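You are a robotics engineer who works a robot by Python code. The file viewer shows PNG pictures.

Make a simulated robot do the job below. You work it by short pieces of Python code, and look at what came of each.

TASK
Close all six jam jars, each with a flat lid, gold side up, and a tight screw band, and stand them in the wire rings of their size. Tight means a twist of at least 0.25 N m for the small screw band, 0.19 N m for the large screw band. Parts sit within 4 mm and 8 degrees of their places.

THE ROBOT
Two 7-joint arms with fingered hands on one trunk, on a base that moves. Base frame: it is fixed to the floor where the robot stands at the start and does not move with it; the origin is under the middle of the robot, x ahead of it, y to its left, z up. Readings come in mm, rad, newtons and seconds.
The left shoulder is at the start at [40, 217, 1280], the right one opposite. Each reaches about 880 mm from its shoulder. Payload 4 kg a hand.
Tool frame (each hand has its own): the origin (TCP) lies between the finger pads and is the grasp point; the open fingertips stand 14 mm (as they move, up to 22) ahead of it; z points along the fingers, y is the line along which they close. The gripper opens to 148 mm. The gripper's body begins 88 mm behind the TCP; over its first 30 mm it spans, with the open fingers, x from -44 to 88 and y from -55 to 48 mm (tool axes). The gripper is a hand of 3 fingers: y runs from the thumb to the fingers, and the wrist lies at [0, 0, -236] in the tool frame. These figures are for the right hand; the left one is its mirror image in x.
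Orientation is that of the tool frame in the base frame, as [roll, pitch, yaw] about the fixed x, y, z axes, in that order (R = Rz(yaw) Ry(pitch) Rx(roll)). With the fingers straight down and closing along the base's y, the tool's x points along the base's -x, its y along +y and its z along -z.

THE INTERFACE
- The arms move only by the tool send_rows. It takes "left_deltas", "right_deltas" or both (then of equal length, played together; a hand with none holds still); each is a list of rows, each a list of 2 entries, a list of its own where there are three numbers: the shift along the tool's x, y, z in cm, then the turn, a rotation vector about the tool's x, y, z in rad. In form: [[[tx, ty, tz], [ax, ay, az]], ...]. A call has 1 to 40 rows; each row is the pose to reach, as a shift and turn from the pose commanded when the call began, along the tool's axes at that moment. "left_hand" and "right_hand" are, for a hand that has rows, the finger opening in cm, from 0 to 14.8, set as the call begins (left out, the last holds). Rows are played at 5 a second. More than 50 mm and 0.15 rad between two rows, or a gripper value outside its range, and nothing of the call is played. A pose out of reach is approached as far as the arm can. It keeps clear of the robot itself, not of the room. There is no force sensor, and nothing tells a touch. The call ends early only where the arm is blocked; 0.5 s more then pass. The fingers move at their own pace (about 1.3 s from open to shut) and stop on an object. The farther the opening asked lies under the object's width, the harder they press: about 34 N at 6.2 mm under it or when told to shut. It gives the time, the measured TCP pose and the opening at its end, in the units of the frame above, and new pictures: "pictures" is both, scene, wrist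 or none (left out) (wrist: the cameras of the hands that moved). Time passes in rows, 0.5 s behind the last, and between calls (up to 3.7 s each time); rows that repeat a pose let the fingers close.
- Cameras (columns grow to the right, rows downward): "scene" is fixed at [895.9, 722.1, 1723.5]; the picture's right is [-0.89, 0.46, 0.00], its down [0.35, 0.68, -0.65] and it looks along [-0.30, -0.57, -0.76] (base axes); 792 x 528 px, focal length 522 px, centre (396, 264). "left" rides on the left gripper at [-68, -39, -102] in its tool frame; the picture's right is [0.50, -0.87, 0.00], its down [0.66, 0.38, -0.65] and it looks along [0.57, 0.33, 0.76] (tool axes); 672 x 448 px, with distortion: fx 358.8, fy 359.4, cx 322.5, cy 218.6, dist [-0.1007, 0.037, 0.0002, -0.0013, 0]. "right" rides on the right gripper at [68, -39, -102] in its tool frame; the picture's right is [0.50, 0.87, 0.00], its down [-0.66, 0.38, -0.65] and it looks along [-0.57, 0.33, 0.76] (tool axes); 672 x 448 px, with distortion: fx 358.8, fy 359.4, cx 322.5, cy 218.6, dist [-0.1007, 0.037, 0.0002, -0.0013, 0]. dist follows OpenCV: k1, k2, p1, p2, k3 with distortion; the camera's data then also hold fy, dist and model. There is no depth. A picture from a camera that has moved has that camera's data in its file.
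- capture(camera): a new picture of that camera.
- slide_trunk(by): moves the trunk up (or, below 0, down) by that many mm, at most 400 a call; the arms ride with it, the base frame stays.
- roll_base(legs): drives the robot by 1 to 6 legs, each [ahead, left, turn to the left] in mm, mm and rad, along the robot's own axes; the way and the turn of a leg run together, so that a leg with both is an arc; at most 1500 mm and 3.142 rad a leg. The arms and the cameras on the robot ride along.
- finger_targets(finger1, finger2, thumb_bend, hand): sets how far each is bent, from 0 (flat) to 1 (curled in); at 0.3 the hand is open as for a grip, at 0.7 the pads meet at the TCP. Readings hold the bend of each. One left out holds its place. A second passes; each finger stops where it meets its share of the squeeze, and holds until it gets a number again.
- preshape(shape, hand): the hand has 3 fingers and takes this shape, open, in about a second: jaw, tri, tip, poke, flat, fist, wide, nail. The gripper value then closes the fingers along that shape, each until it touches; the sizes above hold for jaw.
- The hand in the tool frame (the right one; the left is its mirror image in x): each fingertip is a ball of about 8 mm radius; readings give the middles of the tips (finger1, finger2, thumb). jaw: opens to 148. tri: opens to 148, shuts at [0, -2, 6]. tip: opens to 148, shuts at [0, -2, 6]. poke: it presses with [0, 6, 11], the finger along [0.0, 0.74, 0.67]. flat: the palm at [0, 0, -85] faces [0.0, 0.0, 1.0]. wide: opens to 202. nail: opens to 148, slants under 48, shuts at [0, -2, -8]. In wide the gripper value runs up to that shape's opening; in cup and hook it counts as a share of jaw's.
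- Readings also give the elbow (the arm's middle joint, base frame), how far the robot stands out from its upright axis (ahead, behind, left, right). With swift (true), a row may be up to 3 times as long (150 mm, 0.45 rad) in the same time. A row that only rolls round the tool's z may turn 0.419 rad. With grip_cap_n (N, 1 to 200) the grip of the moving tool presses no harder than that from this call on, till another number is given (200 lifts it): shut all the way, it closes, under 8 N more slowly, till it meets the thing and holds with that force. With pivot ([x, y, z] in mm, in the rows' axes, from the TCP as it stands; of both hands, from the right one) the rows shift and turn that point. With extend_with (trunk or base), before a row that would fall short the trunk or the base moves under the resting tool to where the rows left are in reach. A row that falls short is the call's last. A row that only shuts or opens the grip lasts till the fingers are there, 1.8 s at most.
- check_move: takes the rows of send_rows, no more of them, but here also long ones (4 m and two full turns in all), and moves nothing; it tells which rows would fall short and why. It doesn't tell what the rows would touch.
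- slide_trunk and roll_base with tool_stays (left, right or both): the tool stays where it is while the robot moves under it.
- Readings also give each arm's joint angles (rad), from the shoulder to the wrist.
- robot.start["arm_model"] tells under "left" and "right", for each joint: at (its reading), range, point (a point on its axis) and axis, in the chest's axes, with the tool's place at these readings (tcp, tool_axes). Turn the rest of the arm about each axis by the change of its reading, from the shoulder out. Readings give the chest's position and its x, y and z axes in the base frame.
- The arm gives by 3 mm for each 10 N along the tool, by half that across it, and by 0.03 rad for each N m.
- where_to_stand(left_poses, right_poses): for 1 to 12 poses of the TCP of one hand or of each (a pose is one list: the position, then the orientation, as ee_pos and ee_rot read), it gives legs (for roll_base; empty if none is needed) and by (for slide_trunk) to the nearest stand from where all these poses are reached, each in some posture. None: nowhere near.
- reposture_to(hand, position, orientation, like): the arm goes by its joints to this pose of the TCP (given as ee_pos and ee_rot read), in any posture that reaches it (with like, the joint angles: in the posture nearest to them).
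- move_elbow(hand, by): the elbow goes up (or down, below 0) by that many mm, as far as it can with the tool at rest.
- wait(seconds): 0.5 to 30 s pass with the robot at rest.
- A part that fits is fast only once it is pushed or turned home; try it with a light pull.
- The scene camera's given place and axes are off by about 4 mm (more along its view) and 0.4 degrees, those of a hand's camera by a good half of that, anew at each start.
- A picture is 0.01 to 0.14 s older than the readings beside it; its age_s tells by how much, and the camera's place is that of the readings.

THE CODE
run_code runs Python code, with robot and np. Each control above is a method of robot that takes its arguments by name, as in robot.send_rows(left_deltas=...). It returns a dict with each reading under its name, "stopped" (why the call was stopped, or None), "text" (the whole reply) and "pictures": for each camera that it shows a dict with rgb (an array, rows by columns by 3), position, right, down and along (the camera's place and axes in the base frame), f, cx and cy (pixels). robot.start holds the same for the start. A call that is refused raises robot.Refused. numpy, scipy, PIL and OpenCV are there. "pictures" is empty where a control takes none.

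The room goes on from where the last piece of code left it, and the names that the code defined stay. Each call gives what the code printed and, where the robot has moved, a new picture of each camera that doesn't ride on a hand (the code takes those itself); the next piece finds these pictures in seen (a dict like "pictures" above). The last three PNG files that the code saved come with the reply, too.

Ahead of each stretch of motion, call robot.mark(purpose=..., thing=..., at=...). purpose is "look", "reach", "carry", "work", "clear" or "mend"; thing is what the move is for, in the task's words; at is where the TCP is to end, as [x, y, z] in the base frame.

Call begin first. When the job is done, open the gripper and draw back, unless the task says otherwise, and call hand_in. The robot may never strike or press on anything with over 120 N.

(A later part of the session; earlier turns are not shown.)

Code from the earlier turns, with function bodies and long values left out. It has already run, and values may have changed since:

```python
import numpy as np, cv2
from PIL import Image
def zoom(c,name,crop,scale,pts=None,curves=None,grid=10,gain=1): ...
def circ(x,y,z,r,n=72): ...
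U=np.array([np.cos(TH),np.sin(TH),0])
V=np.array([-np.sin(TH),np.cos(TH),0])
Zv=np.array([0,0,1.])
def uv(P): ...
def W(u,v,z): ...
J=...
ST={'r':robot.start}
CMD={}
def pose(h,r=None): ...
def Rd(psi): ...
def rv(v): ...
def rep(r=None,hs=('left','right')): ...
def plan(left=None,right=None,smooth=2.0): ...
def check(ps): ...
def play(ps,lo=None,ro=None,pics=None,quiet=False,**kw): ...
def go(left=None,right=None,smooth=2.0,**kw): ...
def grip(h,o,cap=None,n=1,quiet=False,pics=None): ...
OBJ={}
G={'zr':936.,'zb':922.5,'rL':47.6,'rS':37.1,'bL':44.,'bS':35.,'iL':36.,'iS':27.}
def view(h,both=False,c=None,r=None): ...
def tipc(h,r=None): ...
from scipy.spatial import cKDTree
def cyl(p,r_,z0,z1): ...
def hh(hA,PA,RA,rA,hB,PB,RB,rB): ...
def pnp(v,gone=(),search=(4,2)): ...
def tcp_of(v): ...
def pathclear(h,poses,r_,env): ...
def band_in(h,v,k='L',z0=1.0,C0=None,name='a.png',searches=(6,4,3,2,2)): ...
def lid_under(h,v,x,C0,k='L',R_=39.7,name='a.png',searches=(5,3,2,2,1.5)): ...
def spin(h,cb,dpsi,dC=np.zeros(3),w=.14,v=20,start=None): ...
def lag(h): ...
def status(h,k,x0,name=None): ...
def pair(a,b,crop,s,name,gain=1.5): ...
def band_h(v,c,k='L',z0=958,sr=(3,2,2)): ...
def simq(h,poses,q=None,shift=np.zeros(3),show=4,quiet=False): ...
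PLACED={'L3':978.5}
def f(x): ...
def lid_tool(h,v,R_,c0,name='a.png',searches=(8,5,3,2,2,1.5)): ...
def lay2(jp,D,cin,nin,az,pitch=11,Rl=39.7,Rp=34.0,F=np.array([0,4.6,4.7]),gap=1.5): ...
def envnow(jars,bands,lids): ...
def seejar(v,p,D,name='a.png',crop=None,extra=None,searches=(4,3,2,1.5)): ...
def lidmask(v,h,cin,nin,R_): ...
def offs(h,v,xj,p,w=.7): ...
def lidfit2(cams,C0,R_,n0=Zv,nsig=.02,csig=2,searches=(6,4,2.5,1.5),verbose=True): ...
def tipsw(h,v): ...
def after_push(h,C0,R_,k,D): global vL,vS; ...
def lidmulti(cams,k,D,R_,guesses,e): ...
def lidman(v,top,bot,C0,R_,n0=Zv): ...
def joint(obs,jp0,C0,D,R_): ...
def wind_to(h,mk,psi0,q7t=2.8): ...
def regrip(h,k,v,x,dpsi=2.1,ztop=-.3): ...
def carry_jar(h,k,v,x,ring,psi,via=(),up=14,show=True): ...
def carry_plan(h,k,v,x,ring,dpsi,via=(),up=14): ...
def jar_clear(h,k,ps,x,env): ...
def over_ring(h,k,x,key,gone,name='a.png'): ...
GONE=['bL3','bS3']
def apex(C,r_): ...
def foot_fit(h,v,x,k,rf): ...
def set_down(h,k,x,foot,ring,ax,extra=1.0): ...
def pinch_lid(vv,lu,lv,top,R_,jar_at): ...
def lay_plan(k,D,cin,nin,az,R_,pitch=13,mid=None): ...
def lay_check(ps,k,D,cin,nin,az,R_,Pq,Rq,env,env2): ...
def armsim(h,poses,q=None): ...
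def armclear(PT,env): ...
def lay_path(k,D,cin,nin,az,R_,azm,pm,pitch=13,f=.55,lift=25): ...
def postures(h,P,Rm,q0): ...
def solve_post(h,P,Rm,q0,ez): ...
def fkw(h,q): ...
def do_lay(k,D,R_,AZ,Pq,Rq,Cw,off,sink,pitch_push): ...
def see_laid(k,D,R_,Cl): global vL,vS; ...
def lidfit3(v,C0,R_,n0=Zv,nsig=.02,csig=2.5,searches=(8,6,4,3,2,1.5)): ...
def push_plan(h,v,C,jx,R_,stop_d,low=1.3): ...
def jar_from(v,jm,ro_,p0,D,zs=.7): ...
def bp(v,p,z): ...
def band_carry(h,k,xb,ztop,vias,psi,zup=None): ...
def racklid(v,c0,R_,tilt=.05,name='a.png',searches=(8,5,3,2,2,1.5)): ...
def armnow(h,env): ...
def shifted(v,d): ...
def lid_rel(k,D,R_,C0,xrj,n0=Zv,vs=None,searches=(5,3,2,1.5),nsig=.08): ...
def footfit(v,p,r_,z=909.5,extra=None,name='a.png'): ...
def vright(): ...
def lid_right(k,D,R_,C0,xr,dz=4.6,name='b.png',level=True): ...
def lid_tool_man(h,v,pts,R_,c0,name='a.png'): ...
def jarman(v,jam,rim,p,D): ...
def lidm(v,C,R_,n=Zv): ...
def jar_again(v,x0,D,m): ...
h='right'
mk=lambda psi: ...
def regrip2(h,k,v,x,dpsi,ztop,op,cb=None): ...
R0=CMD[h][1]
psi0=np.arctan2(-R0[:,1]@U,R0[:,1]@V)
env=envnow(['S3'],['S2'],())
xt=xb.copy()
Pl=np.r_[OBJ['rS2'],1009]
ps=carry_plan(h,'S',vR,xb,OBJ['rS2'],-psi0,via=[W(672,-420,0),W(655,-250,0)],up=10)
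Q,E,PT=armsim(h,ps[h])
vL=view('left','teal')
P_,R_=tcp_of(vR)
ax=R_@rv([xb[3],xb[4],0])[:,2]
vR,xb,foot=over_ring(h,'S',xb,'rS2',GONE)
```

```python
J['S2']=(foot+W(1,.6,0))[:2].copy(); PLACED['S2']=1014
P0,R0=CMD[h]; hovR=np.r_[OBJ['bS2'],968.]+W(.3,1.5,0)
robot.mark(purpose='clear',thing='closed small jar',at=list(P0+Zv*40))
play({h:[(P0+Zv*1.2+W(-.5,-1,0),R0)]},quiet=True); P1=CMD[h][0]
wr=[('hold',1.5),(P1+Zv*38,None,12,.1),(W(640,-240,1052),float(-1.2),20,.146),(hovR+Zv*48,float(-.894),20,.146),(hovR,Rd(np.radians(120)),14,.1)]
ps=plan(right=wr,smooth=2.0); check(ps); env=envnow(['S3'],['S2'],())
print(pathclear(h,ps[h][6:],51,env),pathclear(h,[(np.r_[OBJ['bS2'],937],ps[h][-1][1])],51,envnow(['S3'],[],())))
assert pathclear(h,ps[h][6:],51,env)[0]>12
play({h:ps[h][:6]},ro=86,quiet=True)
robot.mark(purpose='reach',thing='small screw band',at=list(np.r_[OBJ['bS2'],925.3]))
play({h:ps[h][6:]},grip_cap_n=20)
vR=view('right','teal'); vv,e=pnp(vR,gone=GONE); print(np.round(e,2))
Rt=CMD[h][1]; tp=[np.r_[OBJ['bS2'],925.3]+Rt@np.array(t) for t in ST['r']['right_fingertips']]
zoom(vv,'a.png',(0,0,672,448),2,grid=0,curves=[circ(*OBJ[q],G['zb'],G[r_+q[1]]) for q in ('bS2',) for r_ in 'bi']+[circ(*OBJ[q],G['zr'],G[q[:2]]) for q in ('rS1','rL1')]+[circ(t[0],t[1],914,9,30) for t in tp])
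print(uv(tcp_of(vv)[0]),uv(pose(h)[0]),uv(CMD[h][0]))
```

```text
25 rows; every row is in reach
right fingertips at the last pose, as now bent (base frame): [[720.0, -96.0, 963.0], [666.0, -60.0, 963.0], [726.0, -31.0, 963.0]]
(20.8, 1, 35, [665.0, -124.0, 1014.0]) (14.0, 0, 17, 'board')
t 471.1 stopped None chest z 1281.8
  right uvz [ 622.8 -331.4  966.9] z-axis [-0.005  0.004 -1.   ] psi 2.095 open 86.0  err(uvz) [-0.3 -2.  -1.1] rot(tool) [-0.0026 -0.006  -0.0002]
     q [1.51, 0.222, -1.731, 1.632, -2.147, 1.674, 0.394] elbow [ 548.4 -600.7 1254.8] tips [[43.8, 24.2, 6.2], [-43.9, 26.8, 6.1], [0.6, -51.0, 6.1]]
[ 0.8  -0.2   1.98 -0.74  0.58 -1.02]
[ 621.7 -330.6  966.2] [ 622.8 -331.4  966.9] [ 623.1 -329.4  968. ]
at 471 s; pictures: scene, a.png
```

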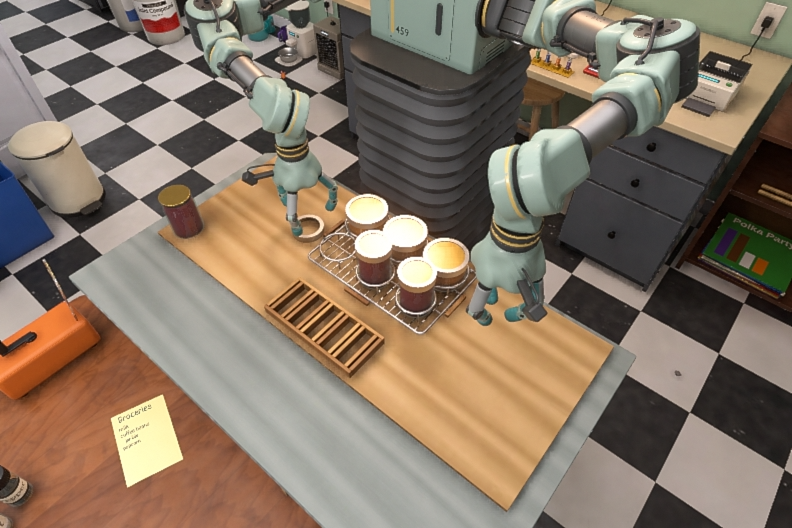

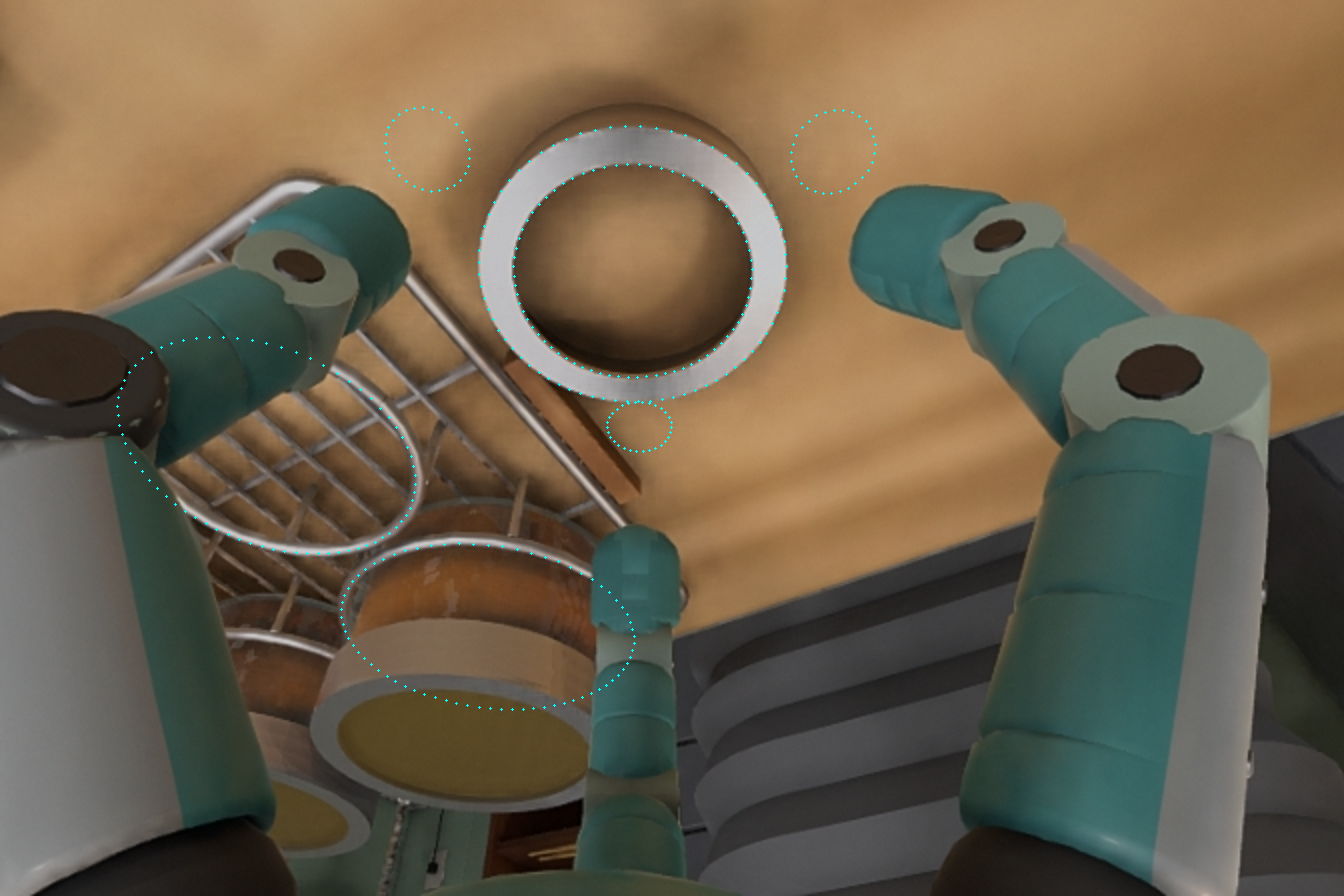

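```python
off=CMD[h][0]-(tcp_of(vv)[0]*.6+pose(h)[0]*.4); off[2]=CMD[h][0][2]-(tcp_of(vv)[0][2]*.3+pose(h)[0][2]*.7)-.8
Rt=Rd(np.radians(129)); Pg=np.r_[OBJ['bS2'],925.6]+off+W(0,-.5,0); print(uv(off))
go(right=[(Pg+Zv*15,Rt,10,.07),(Pg,Rt,6,.1)],smooth=1.5,quiet=True)
print(uv(pose(h)[0]))
grip(h,60,20,n=2); print(tipc(h))
vR=view(h,'teal'); xb=band_in(h,vR,'S',C0=np.r_[tipc(h)[0],-1.])
k='S3'; GONE.append('bS2')
vias=[W(660,-385,1010),W(735,-475,1056)]
mk=lambda psi:band_carry(h,k,xb,1006.5,vias,psi)
psi=wind_to(h,mk,2.4,2.78); print(psi)
ps={h:mk(psi)}; check(ps)
env=envnow(['S3'],[],()); print(pathclear(h,ps[h][2:],42,env))
t=cKDTree(env); print([int(t.query(cyl(P+Rm@xb[:3],34.1,P[2]-17,P[2]))[0].min()) for P,Rm in ps[h]])
```

```text
[1.  1.6 0.5]
[ 623.8 -332.7  924.9]
t 474.2 stopped None chest z 1281.8
  right uvz [ 623.8 -332.8  924.9] z-axis [ 0.  0. -1.] psi 2.252 open 62.5  err(uvz) [ 0.  -3.  -1.2] rot(tool) [ 0.0006 -0.     -0.0001]
     q [1.452, 0.208, -1.785, 1.593, -2.173, 1.592, 0.264] elbow [ 546.7 -596.8 1234.3] tips [[32.4, 18.5, 4.7], [-33.0, 19.0, 5.6], [-0.2, -38.7, 4.3]]
(array([-0.4, -0.7]), 38.0, 4.9)
band top in tool [ 0.6 -1.  -1.5] tilt [-0.004 -0.006] [(92, 0.3), (119, 0.22)]
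2.1711874729873237
22 rows; every row is in reach
right fingertips at the last pose, as now bent (base frame): [[945.0, -153.0, 1032.0], [953.0, -218.0, 1031.0], [891.0, -192.0, 1032.0]]
(15.3, 19, 35, [789.0, -568.0, 1009.0])
[30, 29, 29, 34, 44, 60, 76, 93, 110, 100, 83, 67, 51, 38, 30, 28, 27, 26, 23, 18, 12, 10]
at 474 s; pictures: scene, a.png
```

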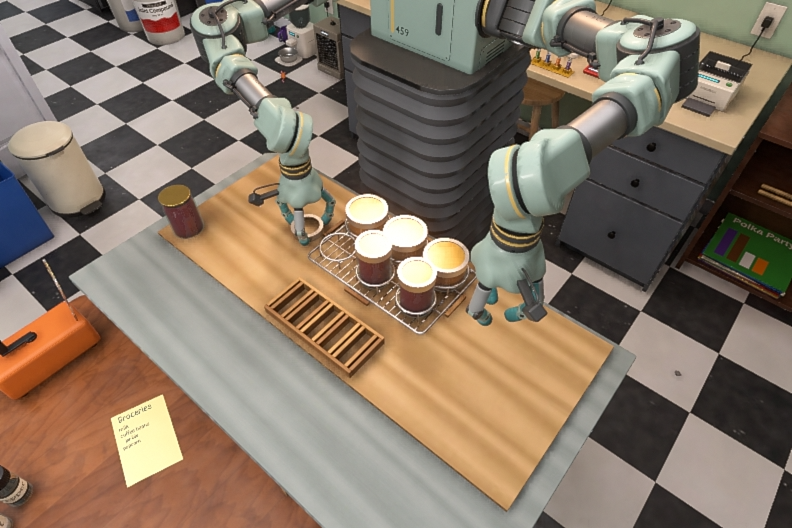

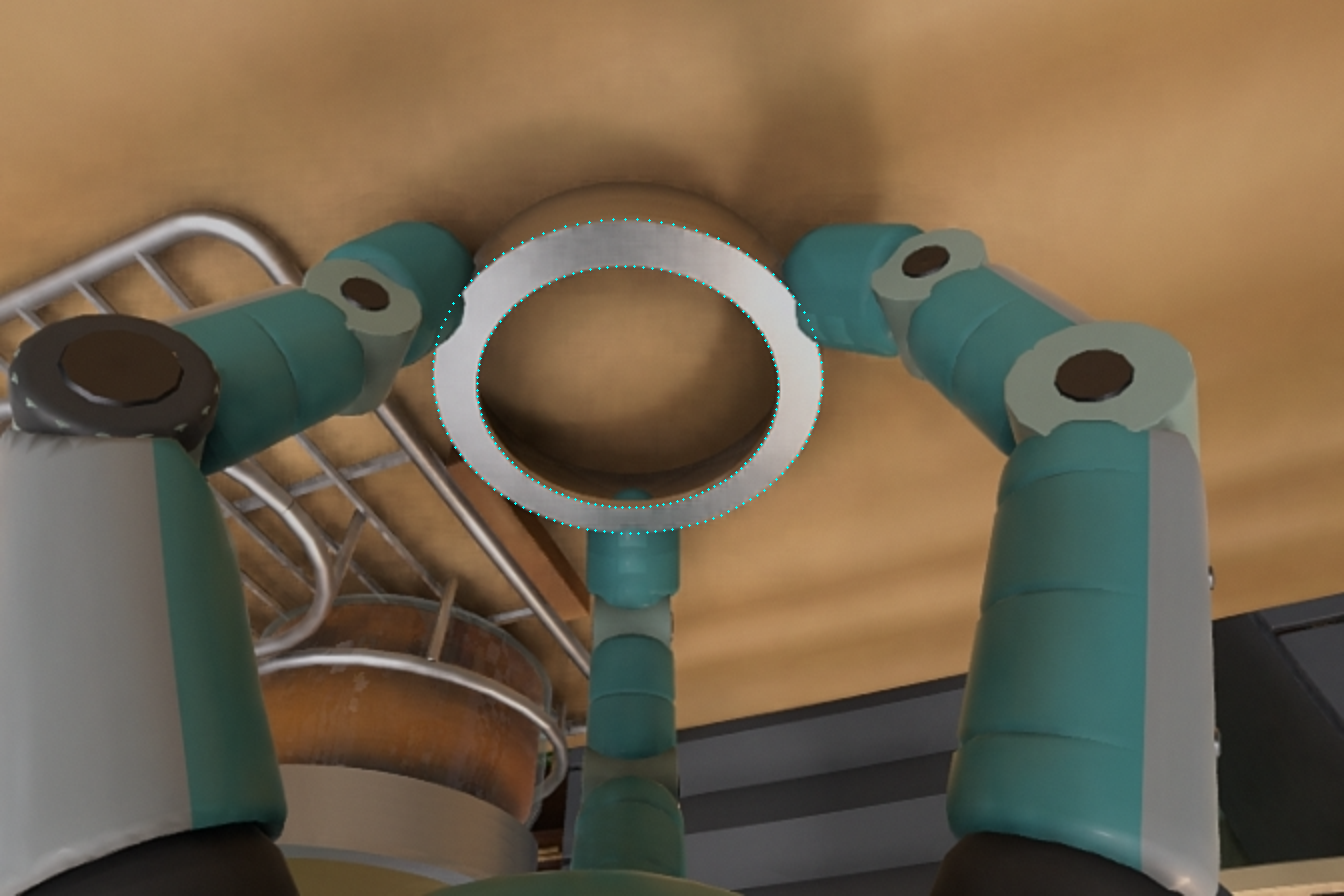

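```python
robot.mark(purpose='carry',thing='small screw band',at=list(np.r_[J[k],1013]))
play(ps)
vR=view(h,'teal'); xb=band_in(h,vR,'S',C0=xb[:3],name=None)
C,Cb=lid_under(h,vR,xb,np.r_[J[k],1007.5],'S',30.9)
```

```text
t 479.0 stopped None chest z 1281.9
  right uvz [ 783.6 -535.4 1037.7] z-axis [ 0.001 -0.002 -1.   ] psi -1.860 open 62.4  err(uvz) [ 0.8 -0.9  1. ] rot(tool) [-0.0016 -0.002  -0.0009]
     q [1.742, 0.386, -2.002, 1.031, -1.723, 1.602, -2.754] elbow [ 532.2 -662.5 1330.8] tips [[32.7, 19.5, 4.5], [-33.0, 19.0, 5.6], [-0.2, -38.7, 4.3]]
band top in tool [ 0.7 -0.9 -1.4] tilt [ 0.001 -0.007] [(87, 0.32), (120, 0.29)]
lid top [ 781.6 -533.9 1008.2] [(72, 0.16)] band top [ 782.3 -535.1 1038. ] band-lid [ 0.7 -1.2 29.8]
at 479 s; pictures: scene, a.png
```

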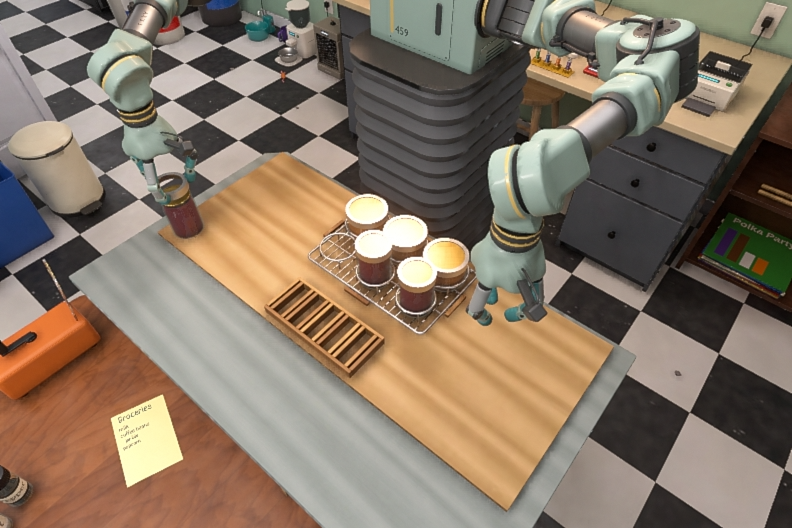

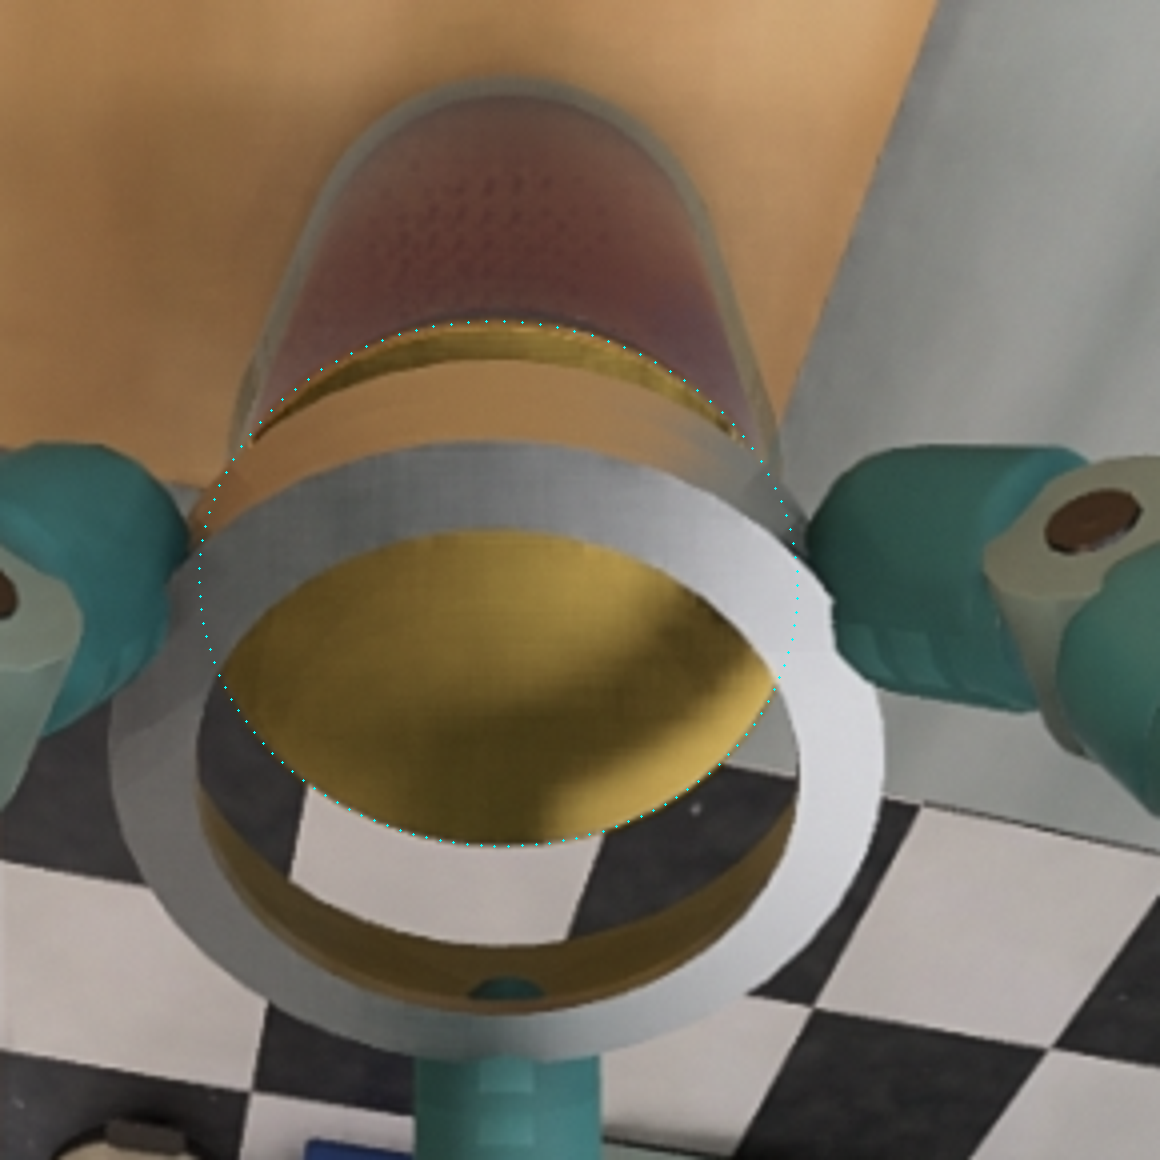

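```python
P0,R0=CMD[h]
go(right=[(P0+W(-.7,1.3,-10),None,5,.1)],smooth=1.5,quiet=True)
vR=view(h,'teal'); xb=band_in(h,vR,'S',C0=xb[:3],name=None)
C,Cb=lid_under(h,vR,xb,C,'S',30.9); print(lag(h))
```

```text
band top in tool [ 0.7 -0.9 -1.4] tilt [-0.003 -0.008] [(88, 0.37), (120, 0.24)]
lid top [ 782.5 -534.3 1007.9] [(49, 0.14)] band top [ 782.6 -534.  1027.4] band-lid [ 0.1  0.3 19.5]
(-0.5, -0.0001)
at 480 s; pictures: scene, a.png
```

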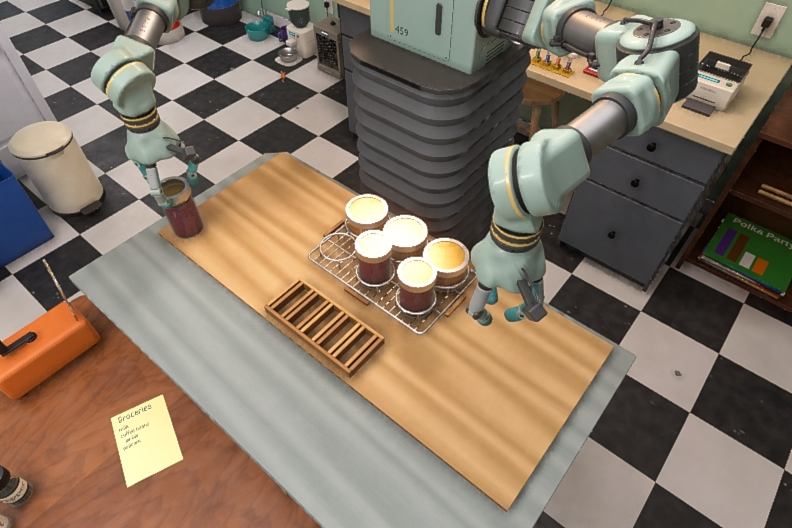

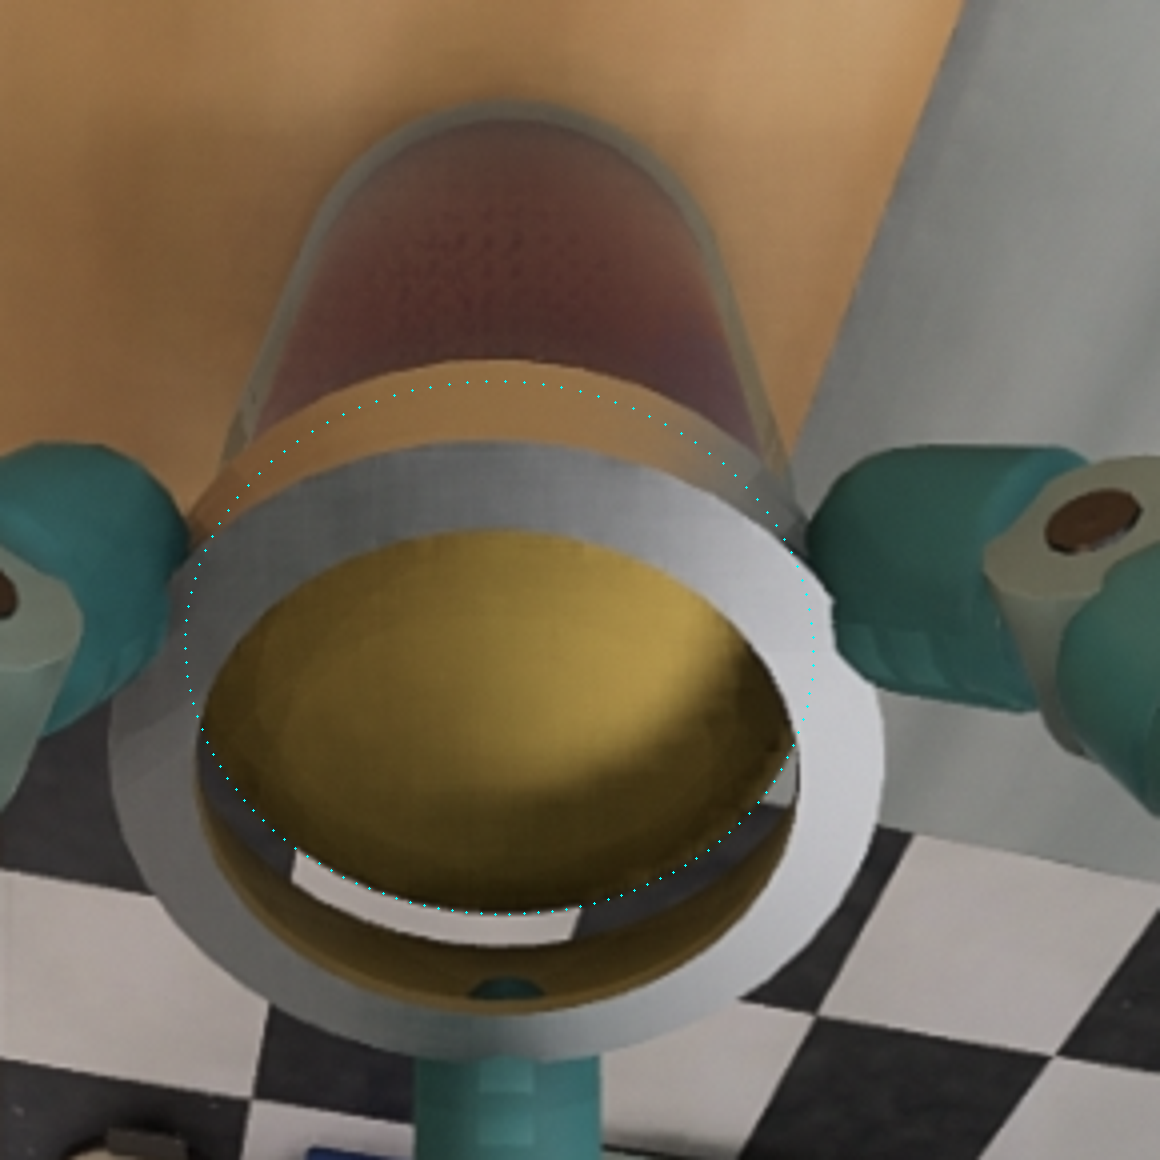

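```python
P0,R0=CMD[h]
go(right=[(P0+W(0,.1,-5),None,4,.1),(P0+W(0,.4,-14.6),None,4,.1)],smooth=1.0,quiet=True)
vR,xb=status(h,'S',xb,name='a.png')
```

```text
band top in tool [ 0.8 -0.8 -1.6] tilt [ 0.001 -0.002] [(91, 0.29), (113, 0.23)]
band top cam [ 781.7 -534.5 1014.8] read [ 782.8 -534.2 1014.3] cmd [ 781.5 -531.8 1013.7] lag z,yaw (0.6, -0.0001) cam yaw lag 0.0001 q7 -2.73 (array([-0.7, -0.3]), 38.8, 5.2)
at 481 s; pictures: scene, a.png
```

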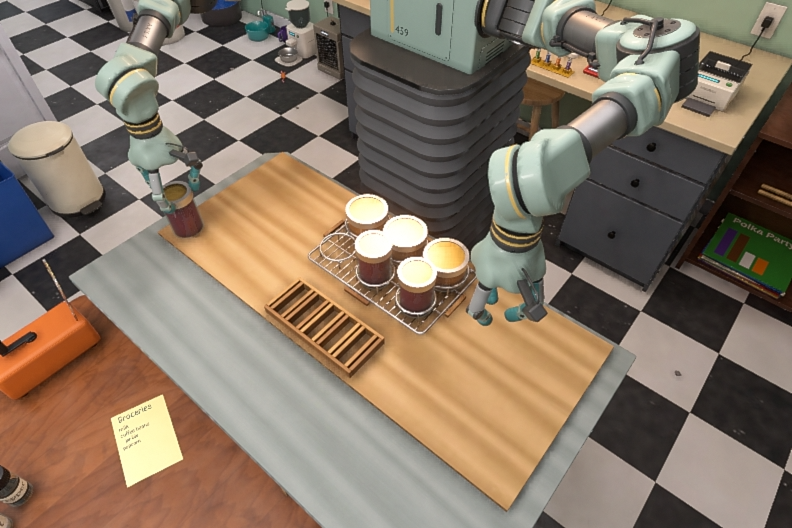

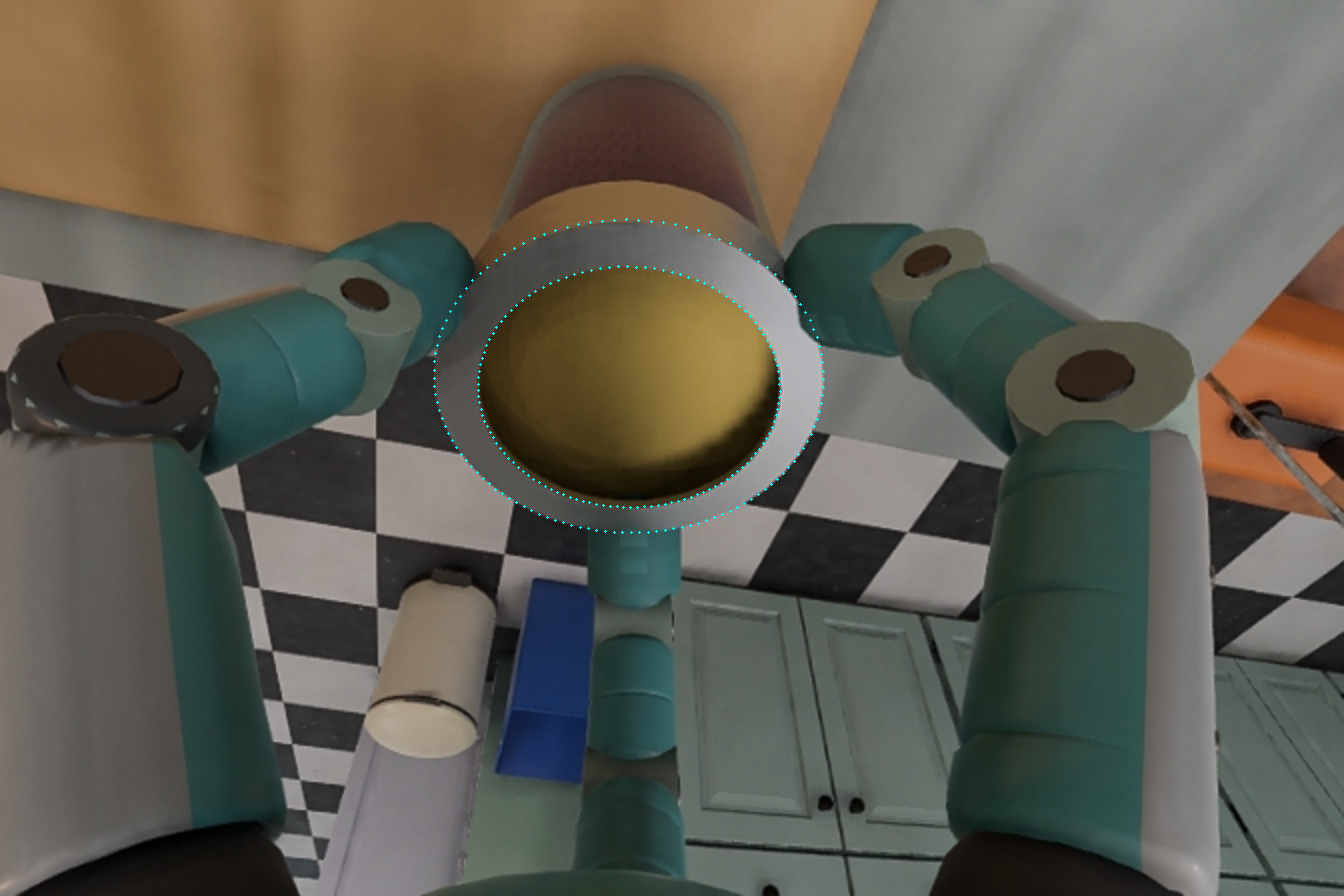

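```python
robot.mark(purpose='work',thing='small screw band',at=list(np.r_[J[k],1009]))
cb=np.array([-.2,-.3,-.3])
p0=spin(h,cb,-5.6,-Zv*4.3+W(0,-1,0),w=.146); p0=[(P-Zv*min(.8,.3*(i+1)),Rm) for i,(P,Rm) in enumerate(p0)]
ps={h:p0}; check(ps)
play(ps,grip_cap_n=25,quiet=True)
vR,xb=status(h,'S',xb,name='a.png'); rep(hs=[h])
```

```text
40 rows; every row is in reach
right fingertips at the last pose, as now bent (base frame): [[919.0, -150.0, 1002.0], [967.0, -196.0, 1001.0], [902.0, -214.0, 1002.0]]
band top in tool [ 0.9 -0.8 -2. ] tilt [ 0.003 -0.001] [(91, 0.29), (120, 0.19)]
band top cam [ 781.6 -533.7 1009.5] read [ 781.3 -534.5 1010.1] cmd [ 780.8 -533.  1009. ] lag z,yaw (1.1, 0.0007) cam yaw lag 0.0027 q7 2.794 (array([-0.7, -0.3]), 38.8, 5.2)
t 490.0 stopped None chest z 1283.2
  right uvz [ 782.4 -535.1 1008.1] z-axis [ 0.002  0.002 -1.   ] psi -1.177 open 62.2  err(uvz) [ 0.5 -1.5  1.1] rot(tool) [-0.0026  0.001  -0.0007]
     q [1.529, 0.422, -1.614, 1.03, -2.136, 1.799, 2.794] elbow [ 532.8 -673.  1266.4] tips [[32.7, 19.5, 4.5], [-33.2, 20.8, 5.8], [0.8, -39.0, 5.3]]
at 490 s; pictures: scene, a.png
```

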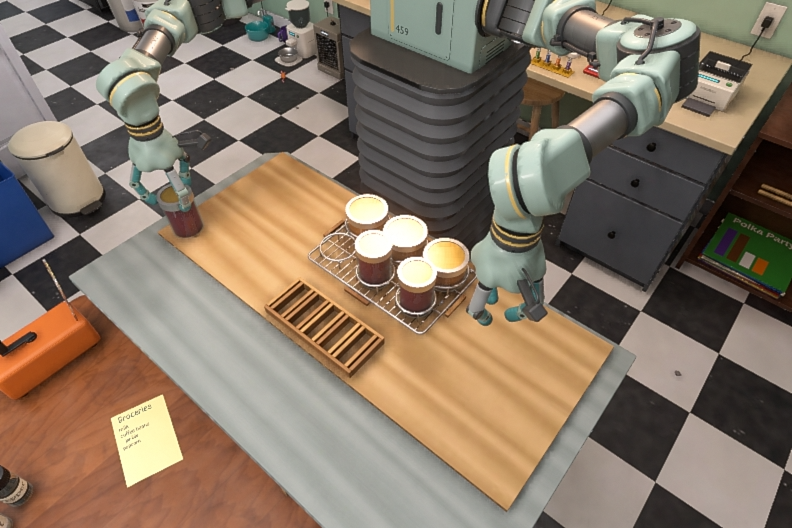

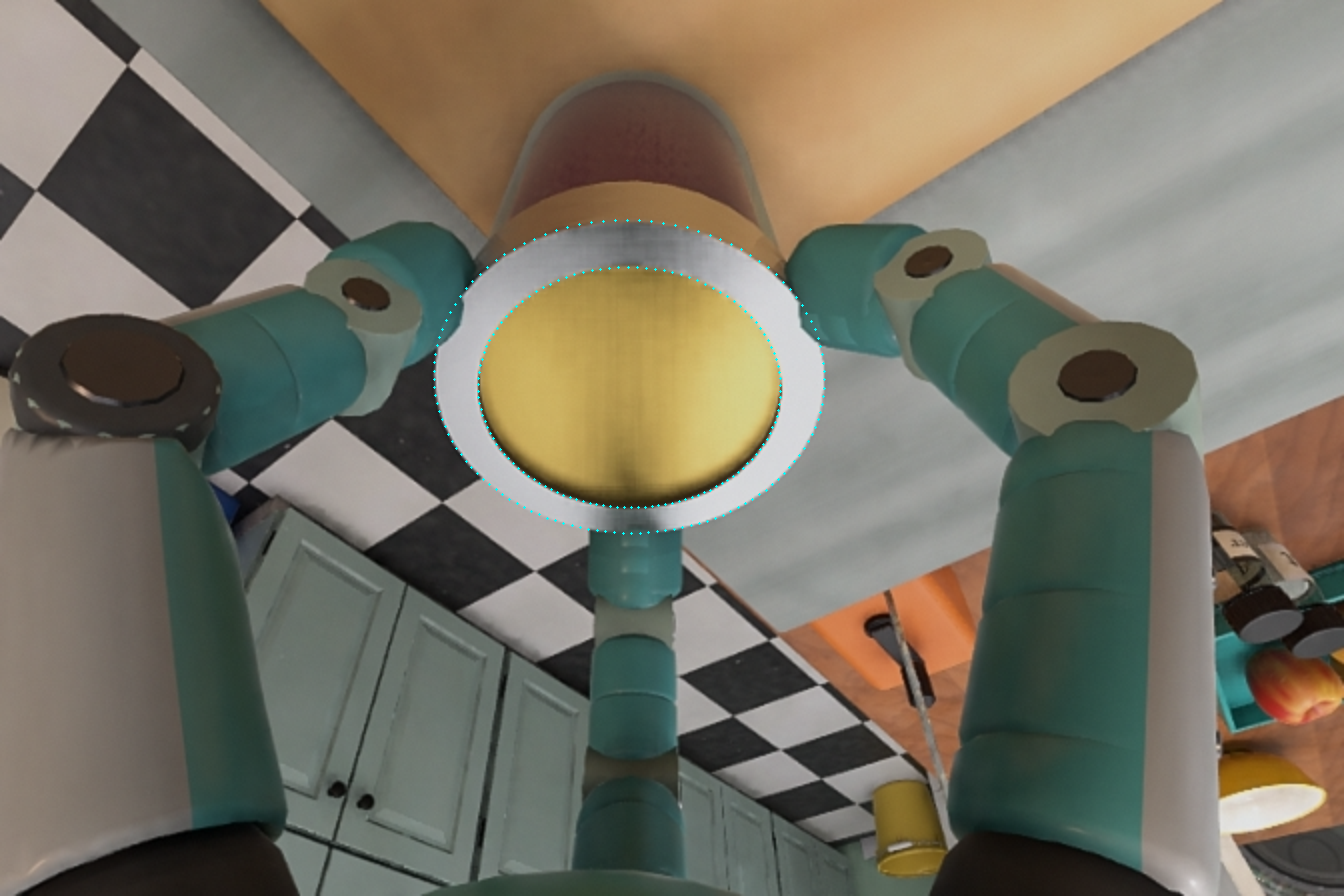

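```python
vR,xb=regrip2(h,'S',vR,xb,2.9,.3,84,cb=np.array([-.1,-.3,-.5]))
cb=xb[:3]+np.array([-1,.6,1.5])
p0=spin(h,cb,-.55,-Zv*2.5,w=.14); p1=spin(h,cb,-.35,-Zv*7.5,w=.09,start=p0[-1]); p2=spin(h,cb,-1.2,-Zv*2.4,w=.11,start=p1[-1])
play({h:p0+p1+p2},quiet=True)
vR,xb=status(h,'S',xb,name='a.png'); rep(hs=[h])
```

```text
band top in tool [-0.7 -0.6 -3.9] tilt [ 0.006 -0.   ] [(91, 0.26), (120, 0.25)]
band top cam [ 784.3 -536.6 1010.2] read [ 781.4 -536.1 1011. ] cmd [ 782.2 -533.6 1011.5] lag z,yaw (-0.5, 0.0029) cam yaw lag 0.0030 q7 -0.044 (array([-1.7, -0.1]), 39.3, 5.0)
band top in tool [-1.3 -1.1 -5. ] tilt [0.002 0.01 ] [(96, 0.17), (110, 0.21)]
band top cam [ 784.  -535.3 1008.8] read [ 782.5 -535.2 1009.5] cmd [ 780.8 -533.5 1000.2] lag z,yaw (9.3, 0.015) cam yaw lag 0.0149 q7 2.025 (array([-1.6, -0.8]), 38.6, 4.8)
t 502.1 stopped None chest z 1281.6
  right uvz [ 781.7 -533.7 1004.5] z-axis [ 0.012  0.004 -1.   ] psi -0.362 open 63.4  err(uvz) [ 1.8 -1.6  9.3] rot(tool) [-0.0077 -0.0099 -0.015 ]
     q [1.559, 0.422, -1.705, 1.038, -2.04, 1.719, 2.025] elbow [ 533.5 -671.2 1276.8] tips [[32.1, 18.0, 5.1], [-34.5, 19.2, 4.7], [-0.3, -39.4, 4.7]]
at 502 s; pictures: scene, a.png
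```

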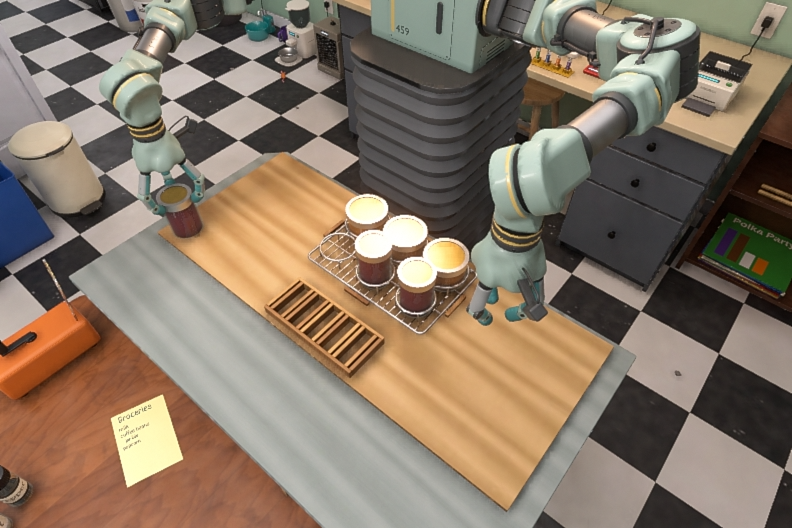

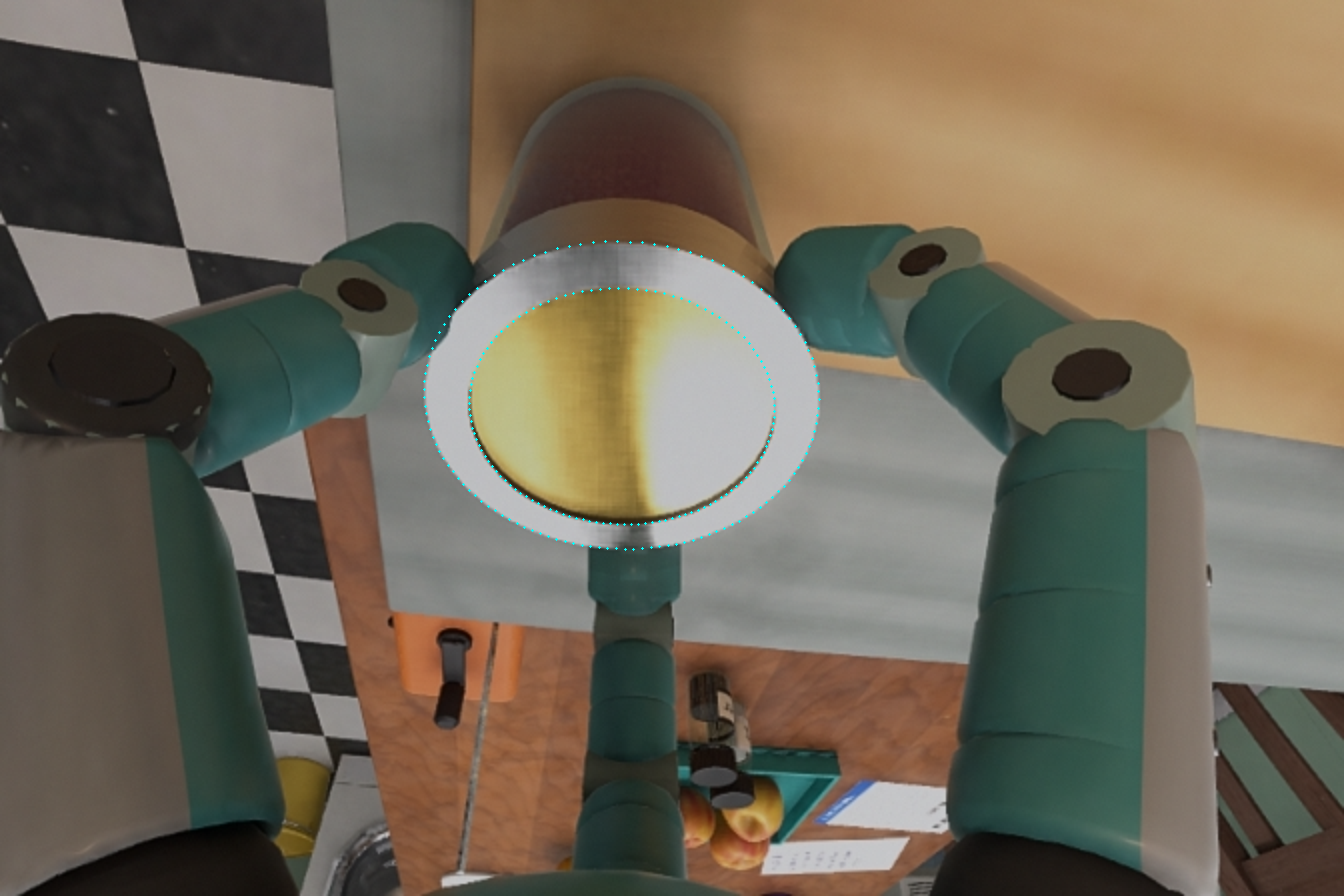

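```python
R0=CMD[h][1]; psi0=np.arctan2(-R0[:,1]@U,R0[:,1]@V); print(psi0)
env=envnow([],[],())
Pl=np.r_[OBJ['rS1'],1009]
for pd in (-15,0): print(pd,[pathclear(h,[(Pl,Rd(np.radians(pd)))],r_,env) for r_ in (40,51)])
ps=carry_plan(h,'S',vR,xb,OBJ['rS1'],np.radians(-8)-psi0,via=[W(725,-420,0)],up=11); check(ps)
jc_=jar_clear(h,'S',ps,xb,env); print(jc_); pc_=pathclear(h,ps[h],40,env); print(pc_)
Q,E,PT=armsim(h,ps[h]); print(Q[-1].round(2),Q[:,6].max(),E.max())
assert jc_.min()>10 and pc_[0]>15 and Q[:,6].max()<2.8
robot.mark(purpose='carry',thing='closed small jar',at=list(np.r_[OBJ['rS1'],1009]))
play(ps)
vR,xb,foot=over_ring(h,'S',xb,'rS1',GONE)
```

```text
-0.3773377919399931
-15 [(26.6, 0, 17, [582.0, -212.0, 978.0]), (24.7, 0, 17, [577.0, -204.0, 978.0])]
0 [(21.0, 0, 17, [584.0, -216.0, 978.0]), (18.3, 0, 17, [580.0, -208.0, 978.0])]
24 rows; every row is in reach
right fingertips at the last pose, as now bent (base frame): [[635.0, 43.0, 1041.0], [699.0, 63.0, 1040.0], [681.0, -3.0, 1040.0]]
[266. 266. 266. 266. 267. 264. 254. 236. 215. 192. 170. 148. 125. 102.
  80.  57.  37.  21.  20.  18.  16.  14.  13.  13.]
(44.1, 23, 17, [618.0, -163.0, 1014.0])
[ 1.61 -0.06 -1.64  1.32 -2.09  1.83  2.51] 2.5134963486196646 0.0019199012931842094
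t 507.8 stopped None chest z 1283.2
  right uvz [ 630.2 -228.3 1045.8] z-axis [-0.001  0.005 -1.   ] psi -0.139 open 63.5  err(uvz) [-0.8  0.6  1. ] rot(tool) [-0.0046  0.002  -0.0002]
     q [1.614, -0.045, -1.632, 1.365, -2.093, 1.829, 2.545] elbow [ 550.  -503.6 1294. ] tips [[31.8, 18.2, 4.7], [-34.5, 19.2, 4.7], [-0.3, -39.4, 4.7]]
band top in tool [-1.1 -0.8 -4.2] tilt [ 0.003 -0.005] [(92, 0.23), (113, 0.17)]
band top cam [ 631.  -231.  1049.1] read [ 631.2 -229.2 1050. ] cmd [ 632.  -229.8 1049. ] lag z,yaw (1.0, 0.0002) cam yaw lag -0.0000 q7 2.545 (array([-1.6, -0.9]), 38.5, 4.7)
pnp [-0.   0.7  0.1 -1.   0.2  0.1] foot [ 631.9 -230.7  949.3] foot-ring [-0.3 -0.6] axis [0.3 0.1]
at 508 s; pictures: scene, a.png
```

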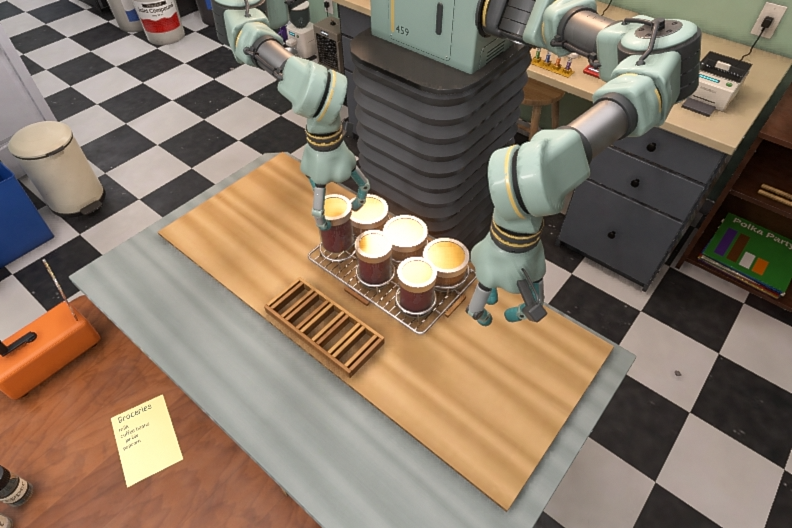

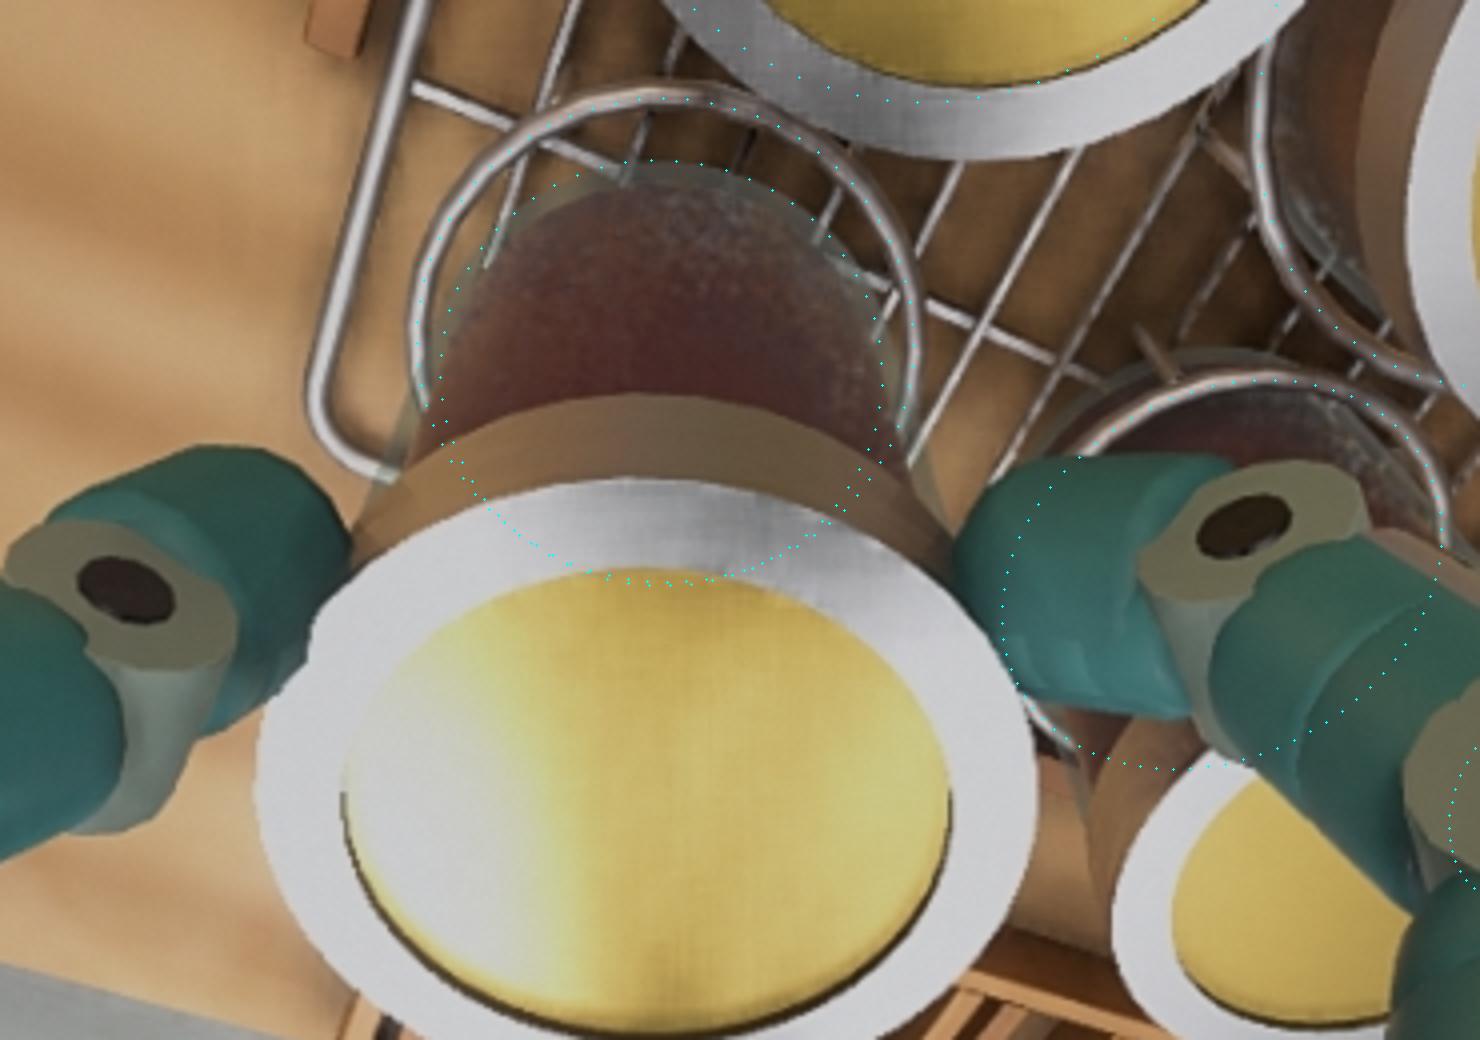

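```python
P_,R_=tcp_of(vR); ax=R_@rv([xb[3],xb[4],0])[:,2]
set_down(h,'S',xb,foot,OBJ['rS1']+W(0,.3,0)[:2],ax)
vR,xb,foot=over_ring(h,'S',xb,'rS1',GONE)
```

```text
band top in tool [-1.4 -0.6 -4.3] tilt [ 0.006 -0.005] [(93, 0.21), (113, 0.21)]
band top cam [ 633.3 -232.  1014.7] read [ 634.1 -231.6 1015.4] cmd [ 632.8 -228.8 1012.2] lag z,yaw (3.2, 0.0002) cam yaw lag -0.0016 q7 2.562 (array([-2. , -0.2]), 37.9, 4.7)
pnp [ 1.3 -0.2 -0.1  0.5  1.9 -0.1] foot [ 632.6 -231.   914.4] foot-ring [ 0.5 -0.9] axis [ 0.1 -0.3]
at 510 s; pictures: scene, a.png
```

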